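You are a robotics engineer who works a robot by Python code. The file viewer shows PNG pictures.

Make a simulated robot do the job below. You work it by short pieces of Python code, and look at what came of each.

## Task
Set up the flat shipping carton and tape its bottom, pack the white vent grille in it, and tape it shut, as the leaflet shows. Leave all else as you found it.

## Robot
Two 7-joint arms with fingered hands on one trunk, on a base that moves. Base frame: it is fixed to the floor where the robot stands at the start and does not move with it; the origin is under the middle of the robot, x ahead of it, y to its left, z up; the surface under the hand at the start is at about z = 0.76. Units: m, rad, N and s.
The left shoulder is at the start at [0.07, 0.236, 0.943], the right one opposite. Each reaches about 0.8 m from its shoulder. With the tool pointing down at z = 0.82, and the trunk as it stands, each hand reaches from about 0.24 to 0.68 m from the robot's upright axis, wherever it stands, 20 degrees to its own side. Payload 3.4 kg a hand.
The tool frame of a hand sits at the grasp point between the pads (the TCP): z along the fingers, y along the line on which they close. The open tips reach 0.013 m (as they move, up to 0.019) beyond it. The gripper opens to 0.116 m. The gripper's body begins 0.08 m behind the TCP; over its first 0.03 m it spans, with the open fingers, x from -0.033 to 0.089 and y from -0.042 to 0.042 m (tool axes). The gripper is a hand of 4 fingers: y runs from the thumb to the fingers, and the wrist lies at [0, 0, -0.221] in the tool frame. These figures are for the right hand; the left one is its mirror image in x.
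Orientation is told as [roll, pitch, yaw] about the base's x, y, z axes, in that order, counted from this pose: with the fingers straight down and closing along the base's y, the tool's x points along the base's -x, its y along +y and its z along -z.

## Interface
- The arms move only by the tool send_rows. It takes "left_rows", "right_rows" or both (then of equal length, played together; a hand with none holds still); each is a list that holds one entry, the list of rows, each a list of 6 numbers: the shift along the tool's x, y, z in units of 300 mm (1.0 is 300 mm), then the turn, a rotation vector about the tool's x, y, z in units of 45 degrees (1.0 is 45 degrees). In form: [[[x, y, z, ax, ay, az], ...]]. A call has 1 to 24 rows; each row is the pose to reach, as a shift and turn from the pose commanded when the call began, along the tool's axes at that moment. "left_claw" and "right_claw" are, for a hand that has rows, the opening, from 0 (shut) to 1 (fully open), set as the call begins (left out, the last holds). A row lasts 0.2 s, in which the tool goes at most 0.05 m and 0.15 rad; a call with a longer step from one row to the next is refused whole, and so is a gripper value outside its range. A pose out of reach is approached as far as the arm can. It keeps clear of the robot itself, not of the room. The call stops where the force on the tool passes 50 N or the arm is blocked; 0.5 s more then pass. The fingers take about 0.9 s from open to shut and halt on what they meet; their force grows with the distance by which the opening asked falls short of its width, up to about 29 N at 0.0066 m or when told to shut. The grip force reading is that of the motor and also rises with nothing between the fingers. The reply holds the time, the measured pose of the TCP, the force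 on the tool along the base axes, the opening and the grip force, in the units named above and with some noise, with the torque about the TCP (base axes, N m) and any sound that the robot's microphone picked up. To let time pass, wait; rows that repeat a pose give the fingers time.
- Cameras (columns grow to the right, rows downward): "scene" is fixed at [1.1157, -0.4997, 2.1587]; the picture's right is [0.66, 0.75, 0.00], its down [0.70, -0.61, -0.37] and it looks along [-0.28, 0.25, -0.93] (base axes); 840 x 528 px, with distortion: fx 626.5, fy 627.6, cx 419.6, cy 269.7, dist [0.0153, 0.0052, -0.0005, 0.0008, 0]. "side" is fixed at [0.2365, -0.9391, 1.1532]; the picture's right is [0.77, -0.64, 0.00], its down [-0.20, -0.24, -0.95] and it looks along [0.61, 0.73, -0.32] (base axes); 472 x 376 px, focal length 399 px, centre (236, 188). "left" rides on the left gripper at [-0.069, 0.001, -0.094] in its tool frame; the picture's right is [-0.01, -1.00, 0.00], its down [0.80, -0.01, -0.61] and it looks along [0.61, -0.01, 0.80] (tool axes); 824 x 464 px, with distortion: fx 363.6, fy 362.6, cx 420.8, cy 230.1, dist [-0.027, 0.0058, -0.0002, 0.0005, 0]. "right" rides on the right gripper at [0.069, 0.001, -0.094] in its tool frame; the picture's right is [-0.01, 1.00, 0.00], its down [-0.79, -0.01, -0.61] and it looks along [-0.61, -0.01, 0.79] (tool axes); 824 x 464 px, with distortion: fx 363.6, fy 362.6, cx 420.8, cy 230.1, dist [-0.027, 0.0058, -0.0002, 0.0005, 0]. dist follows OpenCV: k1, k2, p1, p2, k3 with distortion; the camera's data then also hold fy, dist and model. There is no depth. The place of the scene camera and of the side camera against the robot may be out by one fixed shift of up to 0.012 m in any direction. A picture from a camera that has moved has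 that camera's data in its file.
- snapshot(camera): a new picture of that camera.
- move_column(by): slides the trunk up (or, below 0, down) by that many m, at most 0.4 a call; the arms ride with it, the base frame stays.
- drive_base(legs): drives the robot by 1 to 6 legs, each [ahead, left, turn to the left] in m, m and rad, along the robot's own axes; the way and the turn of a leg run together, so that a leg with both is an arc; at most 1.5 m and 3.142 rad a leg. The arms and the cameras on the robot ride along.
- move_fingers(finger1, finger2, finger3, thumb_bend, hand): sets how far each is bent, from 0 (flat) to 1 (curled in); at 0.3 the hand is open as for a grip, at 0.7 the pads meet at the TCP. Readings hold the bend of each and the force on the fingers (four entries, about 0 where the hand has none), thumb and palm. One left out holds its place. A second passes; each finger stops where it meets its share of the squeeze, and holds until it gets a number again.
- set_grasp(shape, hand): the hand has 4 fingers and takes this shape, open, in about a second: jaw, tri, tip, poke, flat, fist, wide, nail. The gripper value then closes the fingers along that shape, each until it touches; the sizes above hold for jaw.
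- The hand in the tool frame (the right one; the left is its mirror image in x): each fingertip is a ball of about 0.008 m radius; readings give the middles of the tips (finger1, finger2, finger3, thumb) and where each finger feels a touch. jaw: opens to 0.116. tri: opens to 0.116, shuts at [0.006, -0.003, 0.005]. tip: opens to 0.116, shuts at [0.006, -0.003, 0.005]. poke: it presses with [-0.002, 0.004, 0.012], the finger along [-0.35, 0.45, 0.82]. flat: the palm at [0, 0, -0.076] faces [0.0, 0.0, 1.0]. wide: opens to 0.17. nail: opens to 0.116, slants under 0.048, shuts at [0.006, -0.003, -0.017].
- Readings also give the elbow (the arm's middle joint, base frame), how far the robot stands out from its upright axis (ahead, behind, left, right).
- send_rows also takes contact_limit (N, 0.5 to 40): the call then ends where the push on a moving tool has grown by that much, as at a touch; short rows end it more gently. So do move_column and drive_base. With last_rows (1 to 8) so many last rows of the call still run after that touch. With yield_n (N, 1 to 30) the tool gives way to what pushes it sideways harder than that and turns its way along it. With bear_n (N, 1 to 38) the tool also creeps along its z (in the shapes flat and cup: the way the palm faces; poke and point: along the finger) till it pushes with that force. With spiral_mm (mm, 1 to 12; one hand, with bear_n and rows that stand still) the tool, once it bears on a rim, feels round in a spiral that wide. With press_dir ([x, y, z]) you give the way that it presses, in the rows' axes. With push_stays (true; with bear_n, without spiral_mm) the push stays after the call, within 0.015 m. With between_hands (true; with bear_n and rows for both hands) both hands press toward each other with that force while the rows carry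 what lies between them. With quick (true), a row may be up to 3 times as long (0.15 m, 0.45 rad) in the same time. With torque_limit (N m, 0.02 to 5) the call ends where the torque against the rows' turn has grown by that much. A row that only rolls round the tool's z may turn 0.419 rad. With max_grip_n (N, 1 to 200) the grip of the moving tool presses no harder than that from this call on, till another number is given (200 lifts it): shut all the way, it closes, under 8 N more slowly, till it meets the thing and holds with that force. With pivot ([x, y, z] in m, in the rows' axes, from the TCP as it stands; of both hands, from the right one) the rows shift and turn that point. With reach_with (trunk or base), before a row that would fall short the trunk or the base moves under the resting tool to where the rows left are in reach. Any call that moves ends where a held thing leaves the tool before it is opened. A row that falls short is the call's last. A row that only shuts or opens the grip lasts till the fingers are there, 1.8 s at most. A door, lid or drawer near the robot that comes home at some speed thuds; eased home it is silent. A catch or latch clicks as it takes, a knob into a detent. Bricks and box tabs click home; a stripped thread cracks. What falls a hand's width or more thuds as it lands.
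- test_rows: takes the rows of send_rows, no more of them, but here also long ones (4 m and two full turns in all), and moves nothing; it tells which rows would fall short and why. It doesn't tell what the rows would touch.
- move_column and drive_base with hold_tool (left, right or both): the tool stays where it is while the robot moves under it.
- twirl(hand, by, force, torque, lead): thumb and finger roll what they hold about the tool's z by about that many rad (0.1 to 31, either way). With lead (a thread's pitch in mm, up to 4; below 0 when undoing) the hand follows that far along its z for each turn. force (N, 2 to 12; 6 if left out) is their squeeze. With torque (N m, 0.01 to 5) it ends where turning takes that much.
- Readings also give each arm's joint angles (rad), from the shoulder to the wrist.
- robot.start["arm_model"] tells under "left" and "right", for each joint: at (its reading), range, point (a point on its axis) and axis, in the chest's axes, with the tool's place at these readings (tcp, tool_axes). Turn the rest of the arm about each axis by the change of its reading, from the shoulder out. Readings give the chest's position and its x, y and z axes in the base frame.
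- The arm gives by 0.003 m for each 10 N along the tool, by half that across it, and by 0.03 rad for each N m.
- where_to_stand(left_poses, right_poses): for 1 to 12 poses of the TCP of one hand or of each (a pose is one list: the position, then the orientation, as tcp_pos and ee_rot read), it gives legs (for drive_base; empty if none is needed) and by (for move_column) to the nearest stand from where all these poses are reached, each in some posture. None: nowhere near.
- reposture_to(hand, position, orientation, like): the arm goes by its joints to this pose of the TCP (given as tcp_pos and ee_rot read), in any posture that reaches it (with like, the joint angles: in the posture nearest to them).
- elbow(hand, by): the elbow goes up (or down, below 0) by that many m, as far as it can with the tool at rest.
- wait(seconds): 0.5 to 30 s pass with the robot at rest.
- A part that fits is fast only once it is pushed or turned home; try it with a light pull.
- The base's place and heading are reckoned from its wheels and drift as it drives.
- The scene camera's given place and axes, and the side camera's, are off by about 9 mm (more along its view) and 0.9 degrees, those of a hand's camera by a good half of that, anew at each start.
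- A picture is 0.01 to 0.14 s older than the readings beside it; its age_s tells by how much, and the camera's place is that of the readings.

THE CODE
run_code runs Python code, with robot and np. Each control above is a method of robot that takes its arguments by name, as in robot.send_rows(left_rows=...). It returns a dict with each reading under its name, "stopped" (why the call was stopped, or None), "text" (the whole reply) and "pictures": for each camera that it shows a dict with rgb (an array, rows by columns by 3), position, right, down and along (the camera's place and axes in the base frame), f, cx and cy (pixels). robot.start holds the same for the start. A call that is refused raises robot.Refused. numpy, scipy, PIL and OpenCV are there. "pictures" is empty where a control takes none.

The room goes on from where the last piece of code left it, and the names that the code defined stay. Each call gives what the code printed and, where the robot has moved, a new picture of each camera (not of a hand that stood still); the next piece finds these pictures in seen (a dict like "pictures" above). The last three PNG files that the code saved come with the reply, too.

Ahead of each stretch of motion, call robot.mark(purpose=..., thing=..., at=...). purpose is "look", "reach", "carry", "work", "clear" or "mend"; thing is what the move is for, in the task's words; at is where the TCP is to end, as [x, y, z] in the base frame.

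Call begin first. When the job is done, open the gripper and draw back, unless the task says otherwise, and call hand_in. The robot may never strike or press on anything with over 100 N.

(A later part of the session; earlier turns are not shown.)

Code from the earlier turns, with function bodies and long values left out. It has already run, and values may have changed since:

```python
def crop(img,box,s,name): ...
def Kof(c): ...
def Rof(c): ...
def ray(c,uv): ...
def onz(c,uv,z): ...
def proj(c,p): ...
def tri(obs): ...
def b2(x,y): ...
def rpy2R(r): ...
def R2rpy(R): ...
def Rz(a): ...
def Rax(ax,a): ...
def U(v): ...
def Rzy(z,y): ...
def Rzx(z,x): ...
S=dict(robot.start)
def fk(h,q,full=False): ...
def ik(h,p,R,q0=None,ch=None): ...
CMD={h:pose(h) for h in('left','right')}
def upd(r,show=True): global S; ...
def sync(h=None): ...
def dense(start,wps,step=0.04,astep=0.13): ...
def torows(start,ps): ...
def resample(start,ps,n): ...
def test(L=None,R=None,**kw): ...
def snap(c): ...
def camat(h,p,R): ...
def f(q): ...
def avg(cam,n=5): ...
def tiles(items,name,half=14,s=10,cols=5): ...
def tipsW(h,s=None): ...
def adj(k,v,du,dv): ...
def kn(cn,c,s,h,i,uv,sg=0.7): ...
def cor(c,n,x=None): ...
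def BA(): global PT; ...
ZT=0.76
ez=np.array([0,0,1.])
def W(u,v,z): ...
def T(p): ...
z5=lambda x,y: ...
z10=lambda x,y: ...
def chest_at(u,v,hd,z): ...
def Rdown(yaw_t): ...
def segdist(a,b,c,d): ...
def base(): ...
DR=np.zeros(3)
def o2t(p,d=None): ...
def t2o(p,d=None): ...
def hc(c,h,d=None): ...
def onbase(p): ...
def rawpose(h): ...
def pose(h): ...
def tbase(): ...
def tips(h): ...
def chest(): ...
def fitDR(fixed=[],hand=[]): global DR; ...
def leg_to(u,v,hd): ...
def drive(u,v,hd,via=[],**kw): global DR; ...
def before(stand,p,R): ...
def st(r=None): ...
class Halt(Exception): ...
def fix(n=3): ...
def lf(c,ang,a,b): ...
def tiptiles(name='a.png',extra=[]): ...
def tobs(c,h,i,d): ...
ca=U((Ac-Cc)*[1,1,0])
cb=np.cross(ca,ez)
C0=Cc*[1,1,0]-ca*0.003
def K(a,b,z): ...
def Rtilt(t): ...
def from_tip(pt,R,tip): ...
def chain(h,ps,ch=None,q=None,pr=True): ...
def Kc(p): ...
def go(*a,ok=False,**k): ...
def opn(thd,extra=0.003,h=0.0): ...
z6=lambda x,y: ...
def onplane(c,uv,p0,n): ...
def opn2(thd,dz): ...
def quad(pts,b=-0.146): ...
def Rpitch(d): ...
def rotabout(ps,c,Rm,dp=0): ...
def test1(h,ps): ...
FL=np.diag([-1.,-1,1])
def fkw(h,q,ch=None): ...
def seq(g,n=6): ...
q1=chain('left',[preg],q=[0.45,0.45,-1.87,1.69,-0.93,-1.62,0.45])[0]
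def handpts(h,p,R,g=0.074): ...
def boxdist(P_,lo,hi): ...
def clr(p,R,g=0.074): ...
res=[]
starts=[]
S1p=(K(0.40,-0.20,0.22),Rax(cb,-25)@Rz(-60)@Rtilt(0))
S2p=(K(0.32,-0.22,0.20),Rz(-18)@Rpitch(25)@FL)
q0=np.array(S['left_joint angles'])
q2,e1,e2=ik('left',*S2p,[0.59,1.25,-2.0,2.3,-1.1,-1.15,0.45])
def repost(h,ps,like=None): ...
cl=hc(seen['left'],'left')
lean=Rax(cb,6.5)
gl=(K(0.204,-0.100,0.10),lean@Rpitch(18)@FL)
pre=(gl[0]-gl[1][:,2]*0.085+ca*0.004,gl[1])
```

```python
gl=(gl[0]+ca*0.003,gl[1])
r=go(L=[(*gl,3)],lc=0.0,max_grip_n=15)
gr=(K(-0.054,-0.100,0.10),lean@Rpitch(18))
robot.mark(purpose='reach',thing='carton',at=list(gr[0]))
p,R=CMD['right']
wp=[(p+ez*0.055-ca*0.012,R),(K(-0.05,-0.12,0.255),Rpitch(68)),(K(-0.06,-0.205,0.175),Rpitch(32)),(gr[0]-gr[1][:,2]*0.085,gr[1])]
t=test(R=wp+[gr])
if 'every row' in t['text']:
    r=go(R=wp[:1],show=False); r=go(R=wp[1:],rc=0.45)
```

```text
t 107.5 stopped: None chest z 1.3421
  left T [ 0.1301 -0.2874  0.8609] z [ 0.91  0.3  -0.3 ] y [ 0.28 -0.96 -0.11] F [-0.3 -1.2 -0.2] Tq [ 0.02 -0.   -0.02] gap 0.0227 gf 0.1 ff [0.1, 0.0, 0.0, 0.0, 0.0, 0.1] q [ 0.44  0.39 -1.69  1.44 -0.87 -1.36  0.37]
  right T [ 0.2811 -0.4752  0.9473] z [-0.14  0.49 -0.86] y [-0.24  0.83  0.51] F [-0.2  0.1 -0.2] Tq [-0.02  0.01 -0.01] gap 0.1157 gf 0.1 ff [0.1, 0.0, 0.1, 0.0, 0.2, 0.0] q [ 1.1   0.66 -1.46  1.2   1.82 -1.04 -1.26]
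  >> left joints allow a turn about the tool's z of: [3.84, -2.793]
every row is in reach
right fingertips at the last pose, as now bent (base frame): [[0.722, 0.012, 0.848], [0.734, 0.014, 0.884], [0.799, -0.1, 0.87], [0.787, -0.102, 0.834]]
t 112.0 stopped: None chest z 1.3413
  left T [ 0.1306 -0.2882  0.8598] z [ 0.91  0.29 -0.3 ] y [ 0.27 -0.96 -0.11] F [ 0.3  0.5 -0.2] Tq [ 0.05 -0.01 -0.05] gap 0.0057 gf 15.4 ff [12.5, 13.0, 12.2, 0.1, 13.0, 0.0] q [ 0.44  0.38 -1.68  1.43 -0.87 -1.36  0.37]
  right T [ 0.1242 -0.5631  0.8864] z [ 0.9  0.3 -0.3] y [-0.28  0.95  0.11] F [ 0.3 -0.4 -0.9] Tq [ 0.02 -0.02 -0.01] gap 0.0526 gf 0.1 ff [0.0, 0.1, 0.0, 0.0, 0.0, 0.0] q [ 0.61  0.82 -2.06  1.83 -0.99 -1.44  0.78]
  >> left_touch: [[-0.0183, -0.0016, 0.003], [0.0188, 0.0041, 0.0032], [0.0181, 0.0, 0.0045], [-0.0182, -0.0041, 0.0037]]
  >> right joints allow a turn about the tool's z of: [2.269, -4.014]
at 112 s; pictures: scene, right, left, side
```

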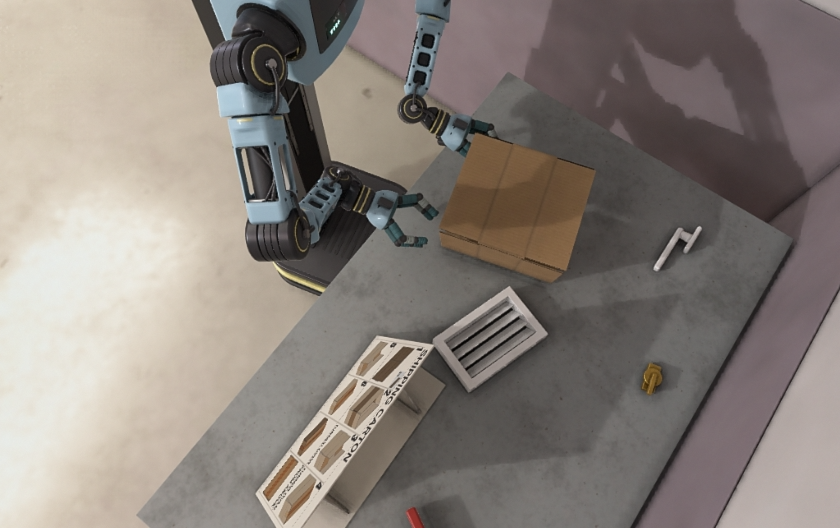

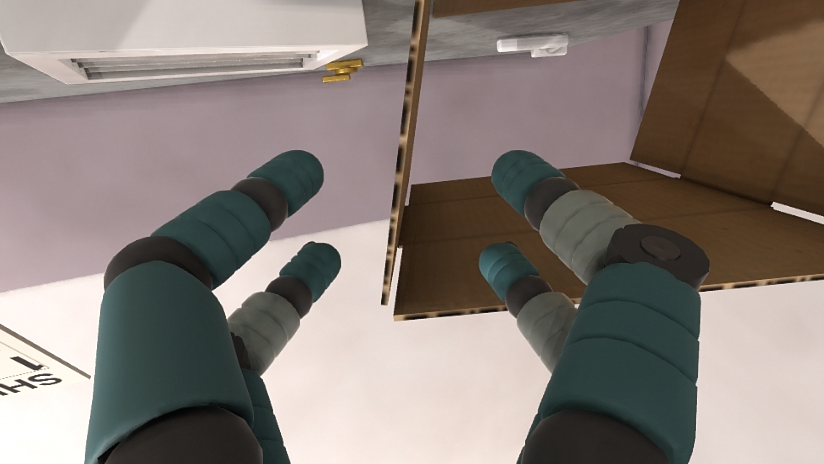

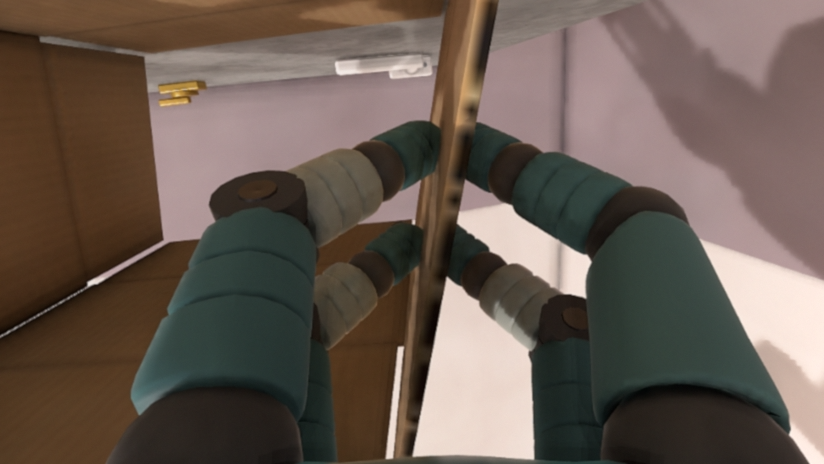

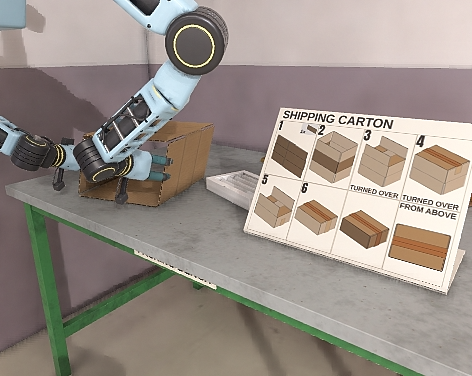

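```python
cr=hc(seen['right'],'right')
e=[Kc(onplane(cr,v,K(0,-0.141,0),cb)) for v in[(419,5),(401,160),(385,303)]]; print(e)
ang=np.degrees(np.arctan2(e[0][0]-e[2][0],e[2][2]-e[0][2])); am=np.interp(0.10,[x[2] for x in e],[x[0] for x in e]); print(ang,am)
gr=(K(am+0.001,-0.100,0.10),Rax(cb,ang)@Rpitch(18))
r=go(R=[(gr[0]-gr[1][:,2]*0.02,gr[1],2),(*gr,2)],show=False)
r=go(R=[(*gr,7)],rc=0.0,max_grip_n=15)
print(Kc(pose('left')[0]),Kc(pose('right')[0]),S['left_fingertips'],S['right_fingertips'])
```

```text
[array([-0.0437, -0.141 ,  0.0518]), array([-0.0578, -0.141 ,  0.1087]), array([-0.0745, -0.141 ,  0.1767])]
13.835020108693053 -0.05564436630883083
t 116.5 stopped: None chest z 1.341
  left T [ 0.1295 -0.2866  0.8597] z [ 0.91  0.29 -0.3 ] y [ 0.27 -0.96 -0.11] F [-0.2  0.5  0.2] Tq [ 0.04  0.01 -0.04] gap 0.0057 gf 14.8 ff [12.0, 13.4, 13.3, 0.1, 12.7, 0.1] q [ 0.44  0.39 -1.68  1.43 -0.87 -1.36  0.37]
  right T [ 0.2027 -0.5388  0.8605] z [ 0.89  0.34 -0.3 ] y [-0.27  0.93  0.24] F [ 0.9 -0.9 -0.6] Tq [-0.02 -0.01  0.  ] gap 0.0021 gf 15.3 ff [13.1, 13.1, 13.6, 0.0, 13.2, 0.0] q [ 0.68  0.73 -1.99  1.59 -0.93 -1.22  1.  ]
  >> left_mean force: [-0.22, 0.3, -0.01]
  >> left_touch: [[-0.018, -0.001, 0.0031], [0.0186, 0.0039, 0.0033], [0.0181, 0.0004, 0.0034], [-0.0193, -0.0034, 0.0026]]
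  >> right_mean force: [0.36, -0.27, 0.05]
  >> right_touch: [[0.019, 0.0008, 0.0048], [-0.0188, 0.0001, 0.0042], [-0.019, -0.0023, 0.0044], [0.0191, -0.0019, 0.0044]]
  >> right joints allow a turn about the tool's z of: [2.094, -4.189]
[ 0.2087 -0.0997  0.0997] [-0.054  -0.1002  0.1005] [[-0.0191, 0.0049, 0.0023], [0.0184, 0.009, 0.0043], [0.0189, -0.005, 0.003], [-0.0187, -0.009, 0.003]] [[0.019, 0.0062, 0.0038], [-0.0191, 0.0057, 0.004], [-0.0189, -0.0074, 0.0045], [0.019, -0.0073, 0.0032]]
at 117 s; pictures: scene, right, side
```

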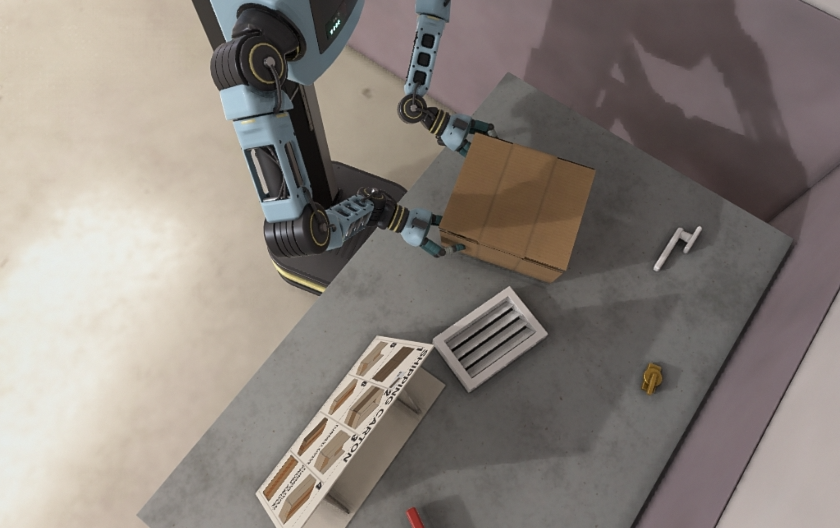

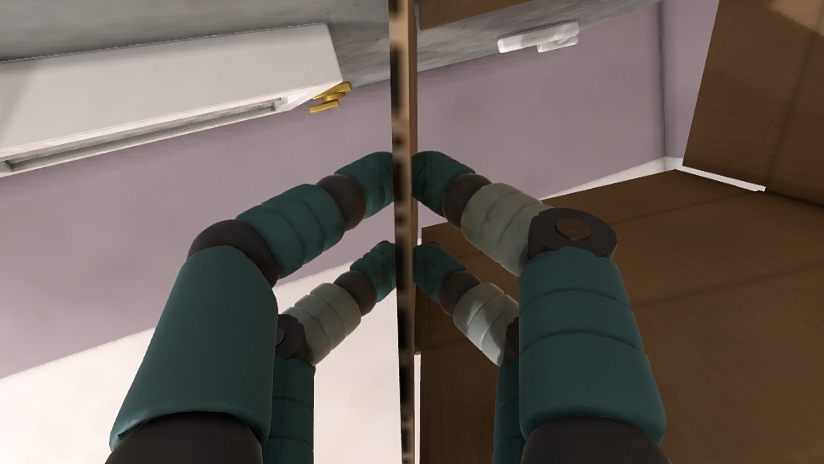

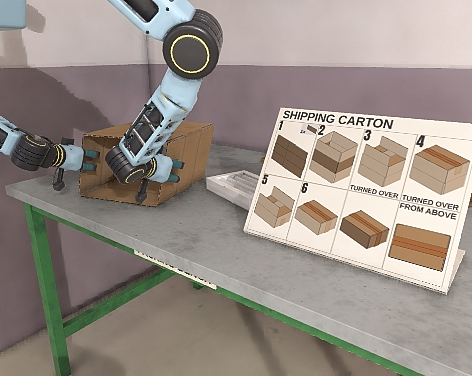

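```python
gL0=CMD['left'][0].copy(); gR0=CMD['right'][0].copy(); cen=K(0.077,0.0,0.09)
def tube(t,ln,dz):
    Rm=Rax(ca,t); sh=ez*dz+(ca*0.048-cb*0.045)*t/90
    return rotabout((gL0,Rax(cb,ln-7.3*(1-min(1,t/45)))@Rpitch(18)@FL),cen,Rm,sh),rotabout((gR0,Rax(cb,ln)@Rpitch(18)),cen,Rm,sh)
def hz(t,m=0.025): tr=np.radians(t); return 0.142*np.sin(tr)+0.09*np.cos(tr)+m-0.09
ps=[tube(0,13.8,0.012),tube(2,12,0.028)]+[tube(t,l,hz(t)) for t,l in zip(np.linspace(7,90,18),np.linspace(10,-12,18))]
robot.mark(purpose='carry',thing='carton',at=list(tube(90,0,0.052)[1][0]))
t=test(L=[(*p[0],1) for p in ps],R=[(*p[1],1) for p in ps])
if 'every row' in t['text']:
    r=go(L=[(*p[0],1) for p in ps],R=[(*p[1],1) for p in ps])
    print(S['left_fingertips'],S['right_fingertips'])
```

```text
every row is in reach
left fingertips at the last pose, as now bent (base frame): [[0.65, 0.239, 1.03], [0.679, 0.26, 1.017], [0.67, 0.271, 1.018], [0.64, 0.25, 1.03]]
right fingertips at the last pose, as now bent (base frame): [[0.771, 0.019, 1.029], [0.798, 0.043, 1.018], [0.807, 0.032, 1.018], [0.78, 0.009, 1.03]]
t 122.1 stopped: None chest z 1.342
  left T [ 0.1779 -0.2223  1.0266] z [-0.27 -0.15 -0.95] y [ 0.48 -0.88  0.  ] F [ 0.1  1.3 -0.2] Tq [0.05 0.01 0.08] gap 0.0052 gf 15.3 ff [12.7, 11.9, 15.3, 0.0, 10.9, 0.1] q [ 1.03  0.36 -0.99  1.18  1.22 -1.87 -0.63]
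  right T [ 0.2524 -0.4737  1.0275] z [-0.27 -0.15 -0.95] y [-0.47  0.88 -0.01] F [ 1.3 -1.2 -0.5] Tq [-0.03 -0.05 -0.16] gap 0.0026 gf 15.3 ff [15.0, 10.5, 15.5, 0.0, 11.5, 0.1] q [ 1.4   0.33 -1.62  1.07  1.62 -1.68 -1.06]
  >> left_touch: [[-0.0181, 0.0005, 0.0041], [0.0191, 0.0013, 0.0032], [0.0179, -0.0011, 0.004], [-0.0192, -0.0038, 0.0031]]
  >> right_touch: [[0.0201, 0.0017, 0.0044], [-0.0178, 0.0008, 0.0047], [-0.0189, -0.0038, 0.0046], [0.0183, -0.0018, 0.0031]]
  >> left joints allow a turn about the tool's z of: [2.269, -3.665]
  >> right joints allow a turn about the tool's z of: [4.014, -1.92]
[[-0.0192, 0.006, 0.0038], [0.0191, 0.0074, 0.0033], [0.0192, -0.0058, 0.0049], [-0.0187, -0.009, 0.003]] [[0.0191, 0.0073, 0.0049], [-0.0193, 0.0051, 0.0031], [-0.0189, -0.0074, 0.0045], [0.019, -0.0073, 0.0032]]
at 122 s; pictures: scene, right, left, side
```

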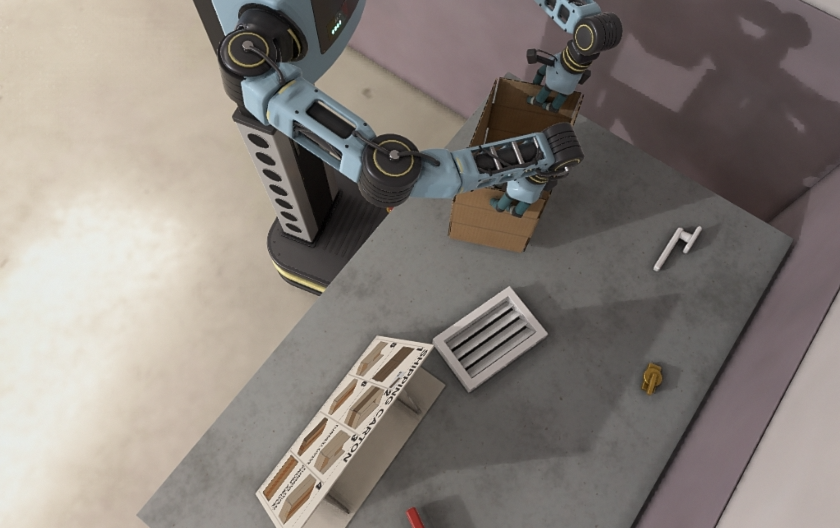

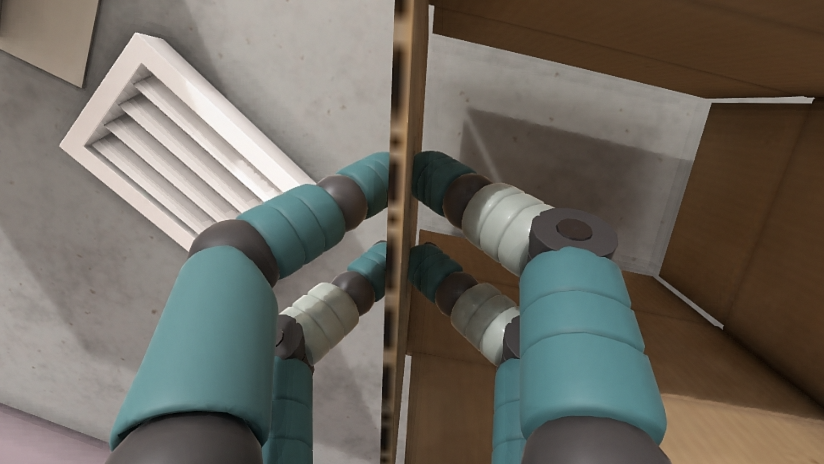

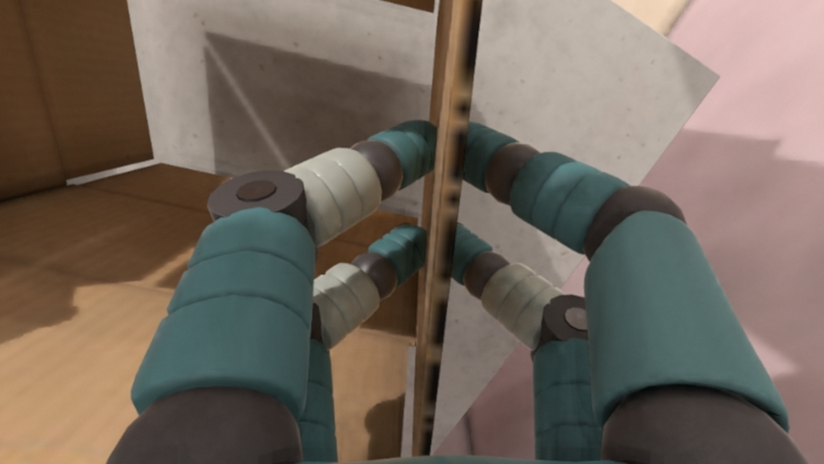

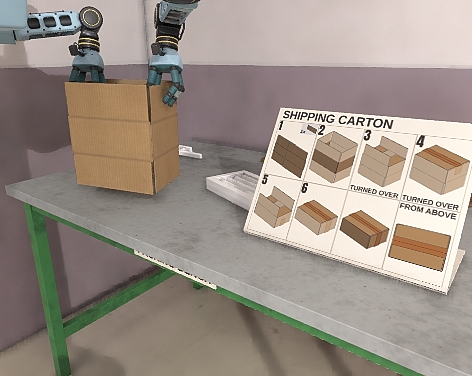

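```python
def tq(n=4):
    r=upd(robot.wait(seconds=0.5),False); return r
zz=hz(90,0.02)
ps=[tube(90,l,zz) for l in(-18,-23,-27,-27)]
robot.mark(purpose='work',thing='carton',at=list(ps[-1][1][0]))
r=go(L=[(*p[0],1) for p in ps],R=[(*p[1],1) for p in ps])
cs,cd=fix(); crop(cs['rgb'],(430,50,620,270),6,'a.png')
ps=[tube(90,l,zz) for l in(-21,-14,-7,-2,0,0)]
r=go(L=[(*p[0],1) for p in ps],R=[(*p[1],1) for p in ps])
cs,cd=fix(); crop(cs['rgb'],(430,50,620,270),6,'b.png')
print(S['left_fingertips'],S['right_fingertips'])
```

```text
t 124.0 stopped: None chest z 1.342
  left T [ 0.178  -0.2225  1.0213] z [-0.22 -0.21 -0.95] y [ 0.68 -0.73  0.  ] F [-1.2 -0.1 -1. ] Tq [-0.01  0.04  0.03] gap 0.0053 gf 14.9 ff [12.4, 13.0, 14.6, 0.0, 10.9, 0.0] q [ 0.98  0.39 -0.93  1.24  1.22 -1.83 -0.39]
  right T [ 0.2518 -0.4736  1.0224] z [-0.23 -0.22 -0.95] y [-0.68  0.73 -0.  ] F [-0.1  0.1 -1.4] Tq [-0.03 -0.03 -0.2 ] gap 0.0024 gf 15.1 ff [15.6, 10.4, 15.9, 0.2, 10.5, 0.1] q [ 1.4   0.3  -1.64  1.08  1.57 -1.69 -1.28]
  >> left_touch: [[-0.0177, 0.0, 0.0039], [0.0196, 0.0011, 0.0023], [0.0183, -0.0011, 0.0039], [-0.0188, -0.0041, 0.0029]]
  >> right_touch: [[0.0188, 0.0018, 0.0044], [-0.0181, 0.0011, 0.0036], [-0.0192, -0.004, 0.0036], [0.018, -0.0011, 0.0025]]
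  >> left joints allow a turn about the tool's z of: [2.618, -3.491]
  >> right joints allow a turn about the tool's z of: [4.189, -1.571]
t 125.6 stopped: None chest z 1.3416
  left T [ 0.1781 -0.2226  1.0214] z [-0.3  -0.08 -0.95] y [ 0.28 -0.96 -0.  ] F [0.  1.3 0.3] Tq [0.05 0.02 0.13] gap 0.0049 gf 14.6 ff [13.5, 11.6, 16.5, 0.1, 10.4, 0.0] q [ 1.07  0.32 -1.06  1.13  1.21 -1.88 -0.83]
  right T [ 0.2509 -0.474   1.0216] z [-0.3  -0.09 -0.95] y [-0.28  0.96 -0.  ] F [ 0.  -2.9 -1.1] Tq [-0.07  0.01 -0.15] gap 0.0024 gf 15.1 ff [14.8, 11.0, 15.3, 0.0, 11.9, 0.0] q [ 1.4   0.36 -1.63  1.08  1.68 -1.63 -0.89]
  >> left_touch: [[-0.0178, 0.0, 0.0045], [0.0188, 0.0017, 0.0031], [0.0183, -0.0016, 0.0039], [-0.0186, -0.0032, 0.0026]]
  >> right_touch: [[0.0184, 0.0028, 0.0043], [-0.0179, -0.0001, 0.0038], [-0.0187, -0.0041, 0.0039], [0.0173, -0.002, 0.0035]]
  >> left joints allow a turn about the tool's z of: [2.094, -3.84]
  >> right joints allow a turn about the tool's z of: [3.84, -2.094]
[[-0.0192, 0.006, 0.0038], [0.0187, 0.0069, 0.0036], [0.0192, -0.0058, 0.0049], [-0.0187, -0.009, 0.003]] [[0.0191, 0.0073, 0.0049], [-0.0195, 0.0044, 0.0036], [-0.0189, -0.0074, 0.0045], [0.019, -0.0073, 0.0032]]
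at 126 s; pictures: scene, right, left, side, a.png, b.png
```

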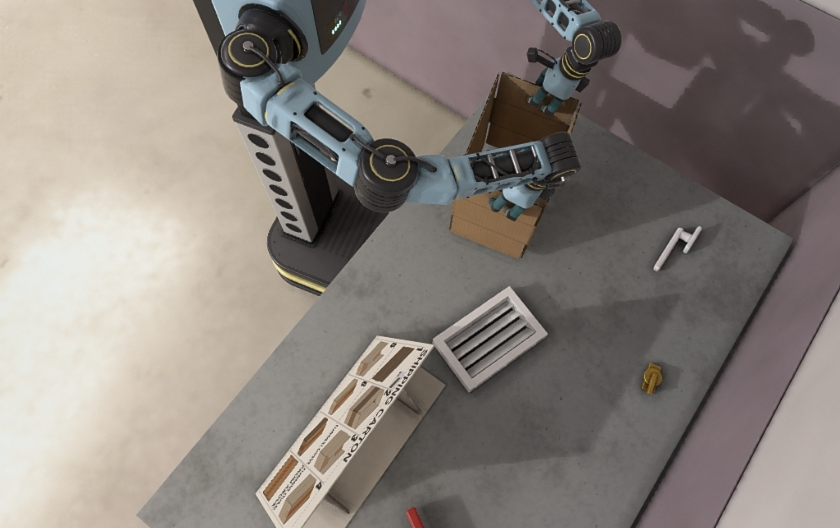

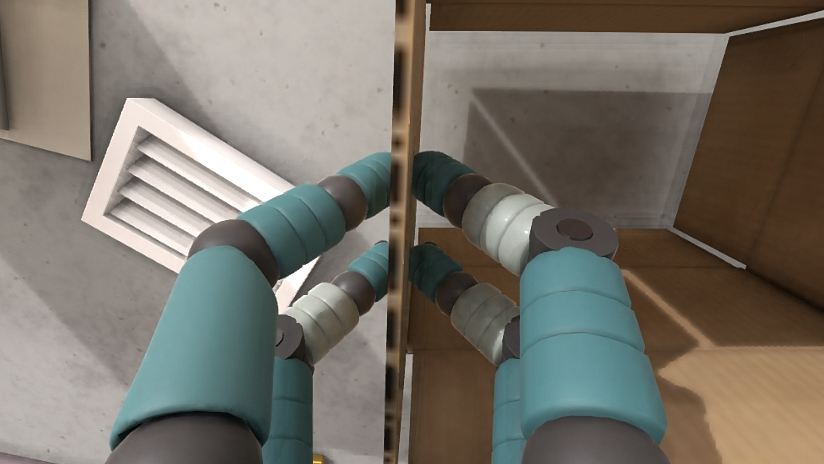

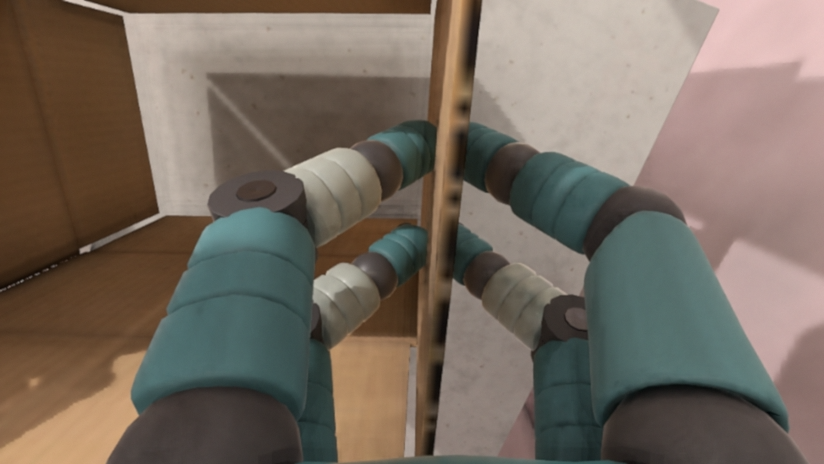

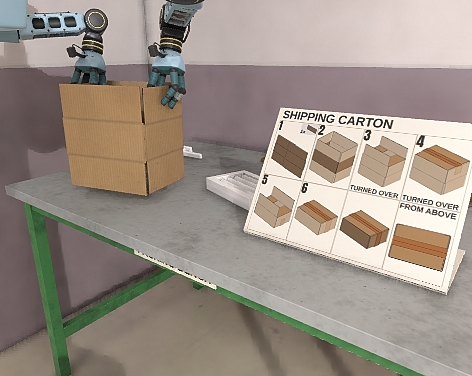

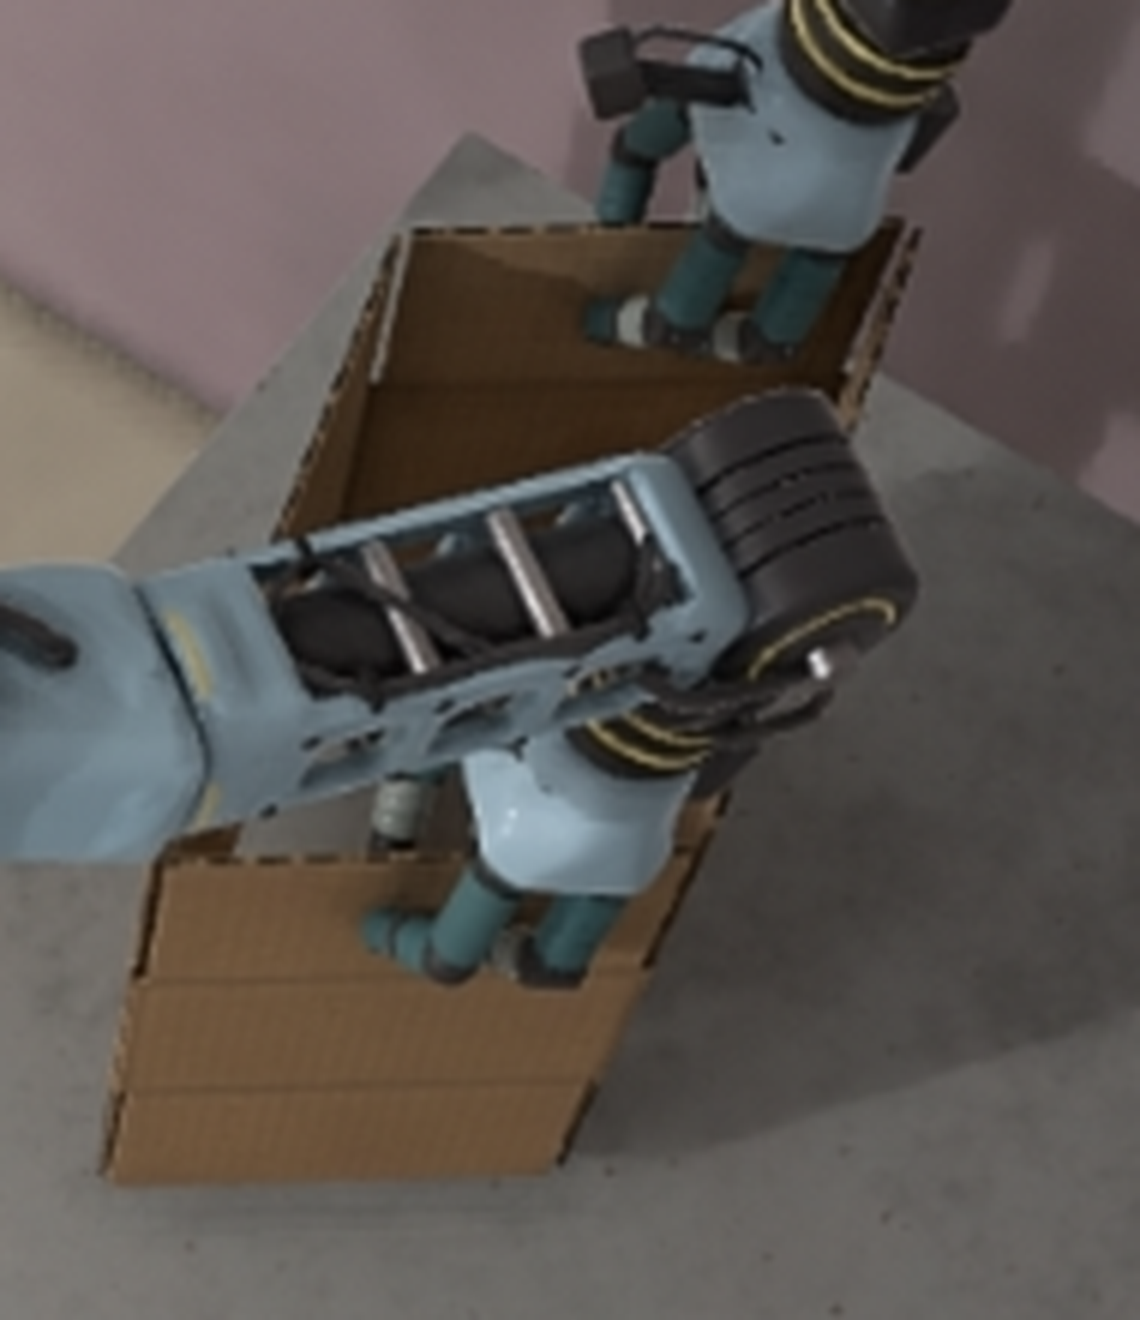

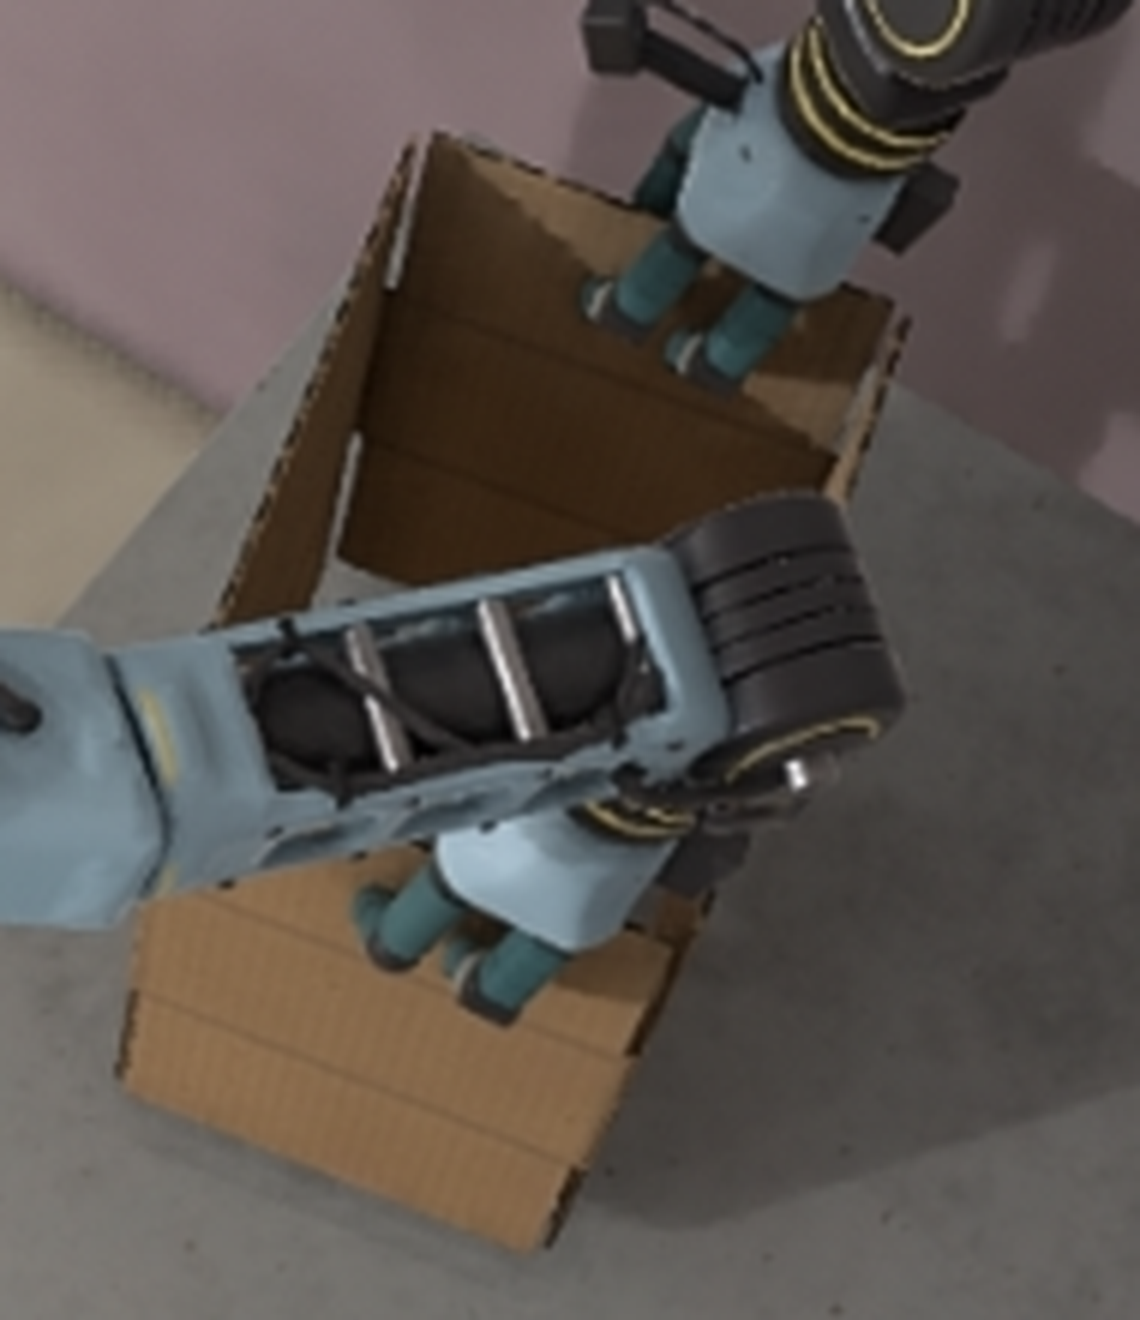

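```python
ps=tube(90,0,hz(90,-0.004))
robot.mark(purpose='carry',thing='carton',at=list(ps[1][0]))
r=go(L=[(*ps[0],6)],R=[(*ps[1],6)],contact_limit=2.5,ok=True)
cs,cd=fix(); crop(cd['rgb'],(40,60,220,220),7,'a.png')
```

```text
t 127.3 stopped: None chest z 1.3416
  left T [ 0.1784 -0.2232  0.9976] z [-0.3  -0.08 -0.95] y [ 0.28 -0.96 -0.  ] F [-0.   0.8 -1.1] Tq [0.01 0.03 0.11] gap 0.0049 gf 14.6 ff [13.3, 11.3, 15.1, 0.1, 10.4, 0.0] q [ 1.05  0.31 -1.08  1.09  1.19 -1.84 -0.86]
  right T [ 0.252  -0.4749  0.9987] z [-0.3  -0.09 -0.95] y [-0.28  0.96 -0.  ] F [ 0.6 -0.5 -0.5] Tq [-0.02 -0.03 -0.16] gap 0.0024 gf 14.9 ff [15.3, 10.6, 15.1, 0.0, 11.5, 0.1] q [ 1.35  0.34 -1.64  1.03  1.66 -1.59 -0.91]
  >> left_touch: [[-0.0185, 0.0, 0.004], [0.0193, 0.0018, 0.0028], [0.0179, -0.0017, 0.0043], [-0.0192, -0.003, 0.0037]]
  >> right_touch: [[0.0183, 0.0022, 0.0047], [-0.0185, 0.0001, 0.0044], [-0.0194, -0.0037, 0.0041], [0.0171, -0.0022, 0.0027]]
  >> left joints allow a turn about the tool's z of: [2.094, -4.014]
  >> right joints allow a turn about the tool's z of: [3.84, -1.92]
at 127 s; pictures: scene, right, left, side, a.png
```

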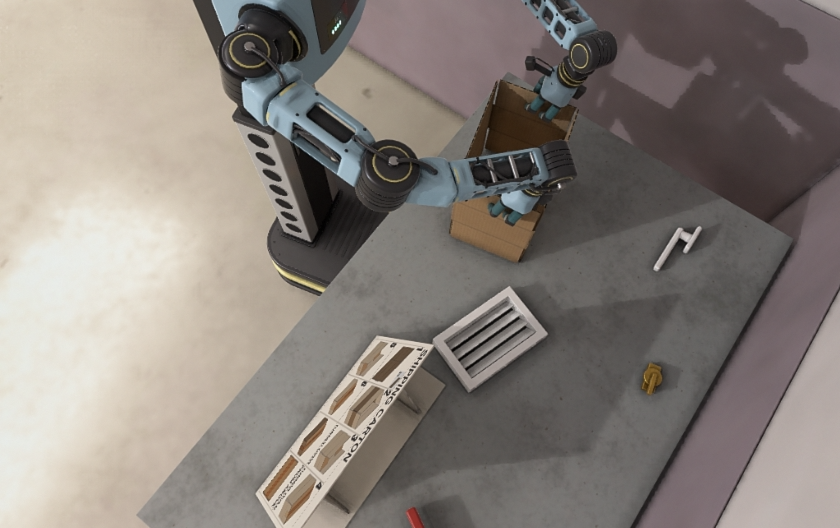

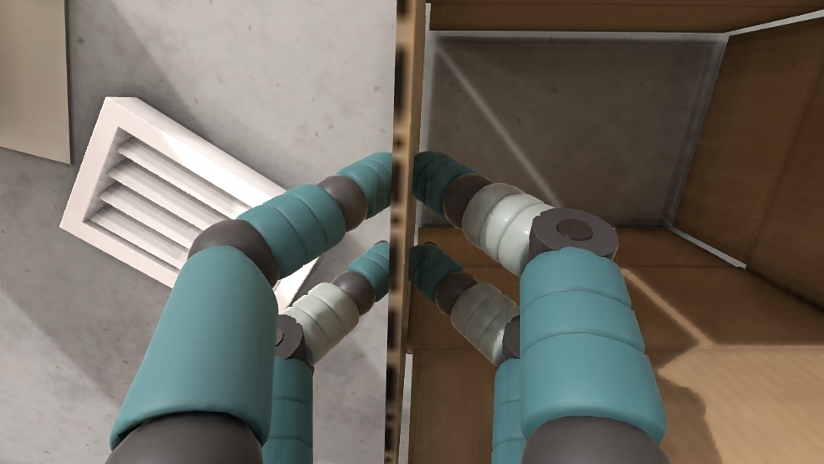

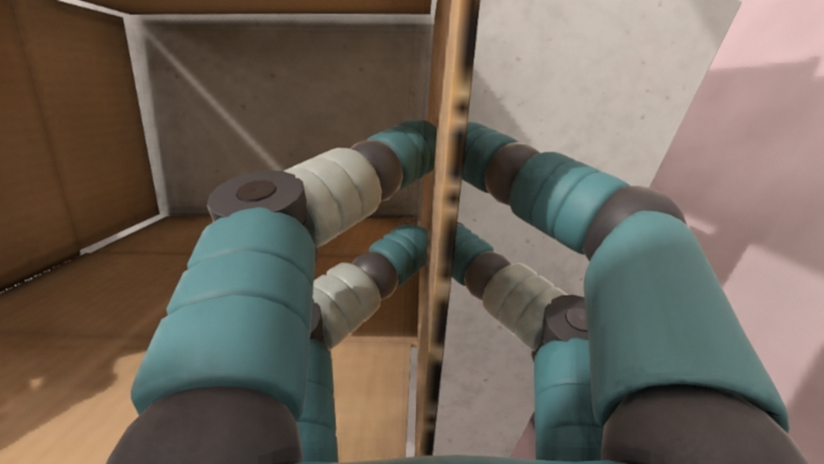

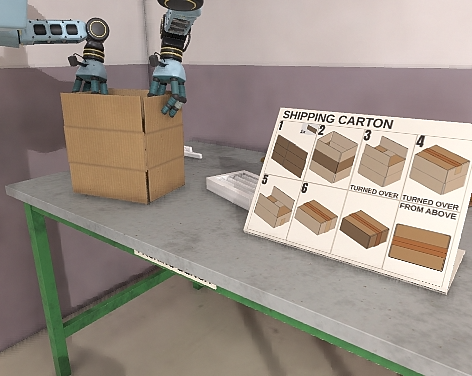

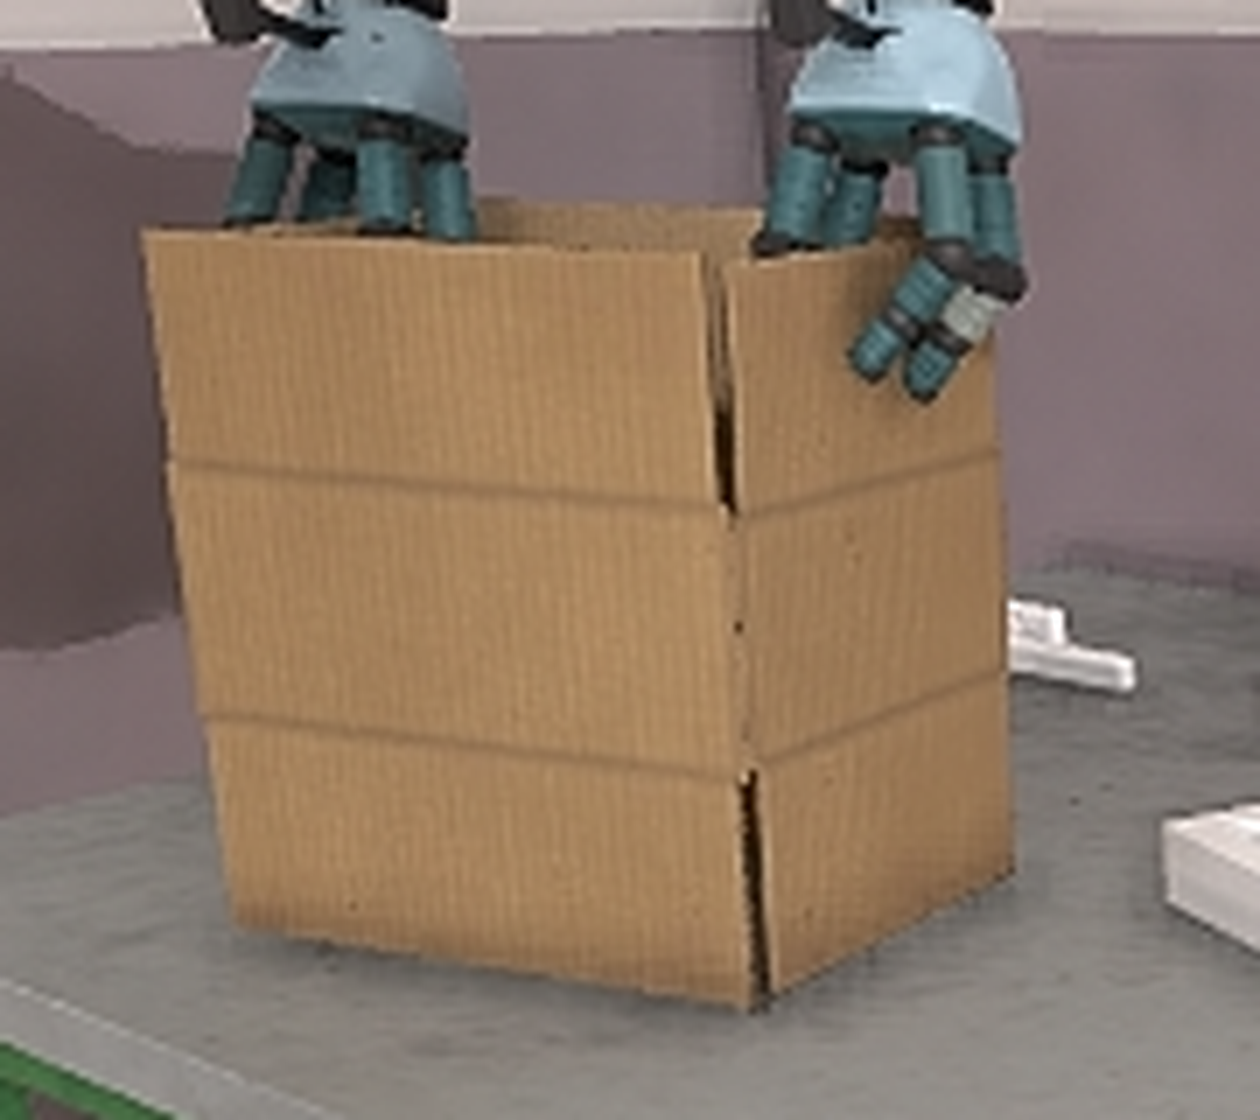

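```python
ps=tube(90,0,hz(90,-0.014))
r=go(L=[(*ps[0],5)],R=[(*ps[1],5)],contact_limit=2.0,ok=True)
cs,cd=fix(); crop(cd['rgb'],(40,60,220,220),7,'a.png'); crop(cs['rgb'],(430,50,620,270),6,'b.png')
```

```text
t 128.6 stopped: stopped in row 4 (right hand): the force on the tool changed by as much as was asked; the commanded pose now lies on the row's line, as far along as the tool got chest z 1.3416
  left T [ 0.1786 -0.2238  0.9951] z [-0.3  -0.08 -0.95] y [ 0.28 -0.96 -0.  ] F [-0.5  0.4  0.4] Tq [ 0.05 -0.04  0.1 ] gap 0.0049 gf 15.5 ff [13.4, 12.0, 15.3, 0.0, 10.2, 0.0] q [ 1.04  0.3  -1.08  1.08  1.18 -1.83 -0.87]
  right T [ 0.2516 -0.4764  0.9961] z [-0.3  -0.09 -0.95] y [-0.28  0.96 -0.  ] F [0.5 0.8 0.1] Tq [-0.01 -0.05 -0.15] gap 0.0025 gf 14.9 ff [15.1, 11.5, 15.0, 0.0, 11.7, 0.0] q [ 1.35  0.34 -1.64  1.03  1.65 -1.59 -0.92]
  >> left_touch: [[-0.0177, -0.0007, 0.0043], [0.0188, 0.0016, 0.0031], [0.0176, -0.0021, 0.0042], [-0.0187, -0.0029, 0.003]]
  >> right_touch: [[0.0191, 0.0023, 0.0041], [-0.0179, 0.0, 0.0038], [-0.0195, -0.0031, 0.0041], [0.019, -0.0026, 0.0036]]
  >> left joints allow a turn about the tool's z of: [2.094, -4.014]
  >> right joints allow a turn about the tool's z of: [3.84, -1.92]
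  >> stopped in row 4 (right hand): the force on the tool changed by as much as was asked; the commanded pose now lies on the row's line, as far along as the tool got
at 129 s; pictures: scene, side, a.png, b.png
```

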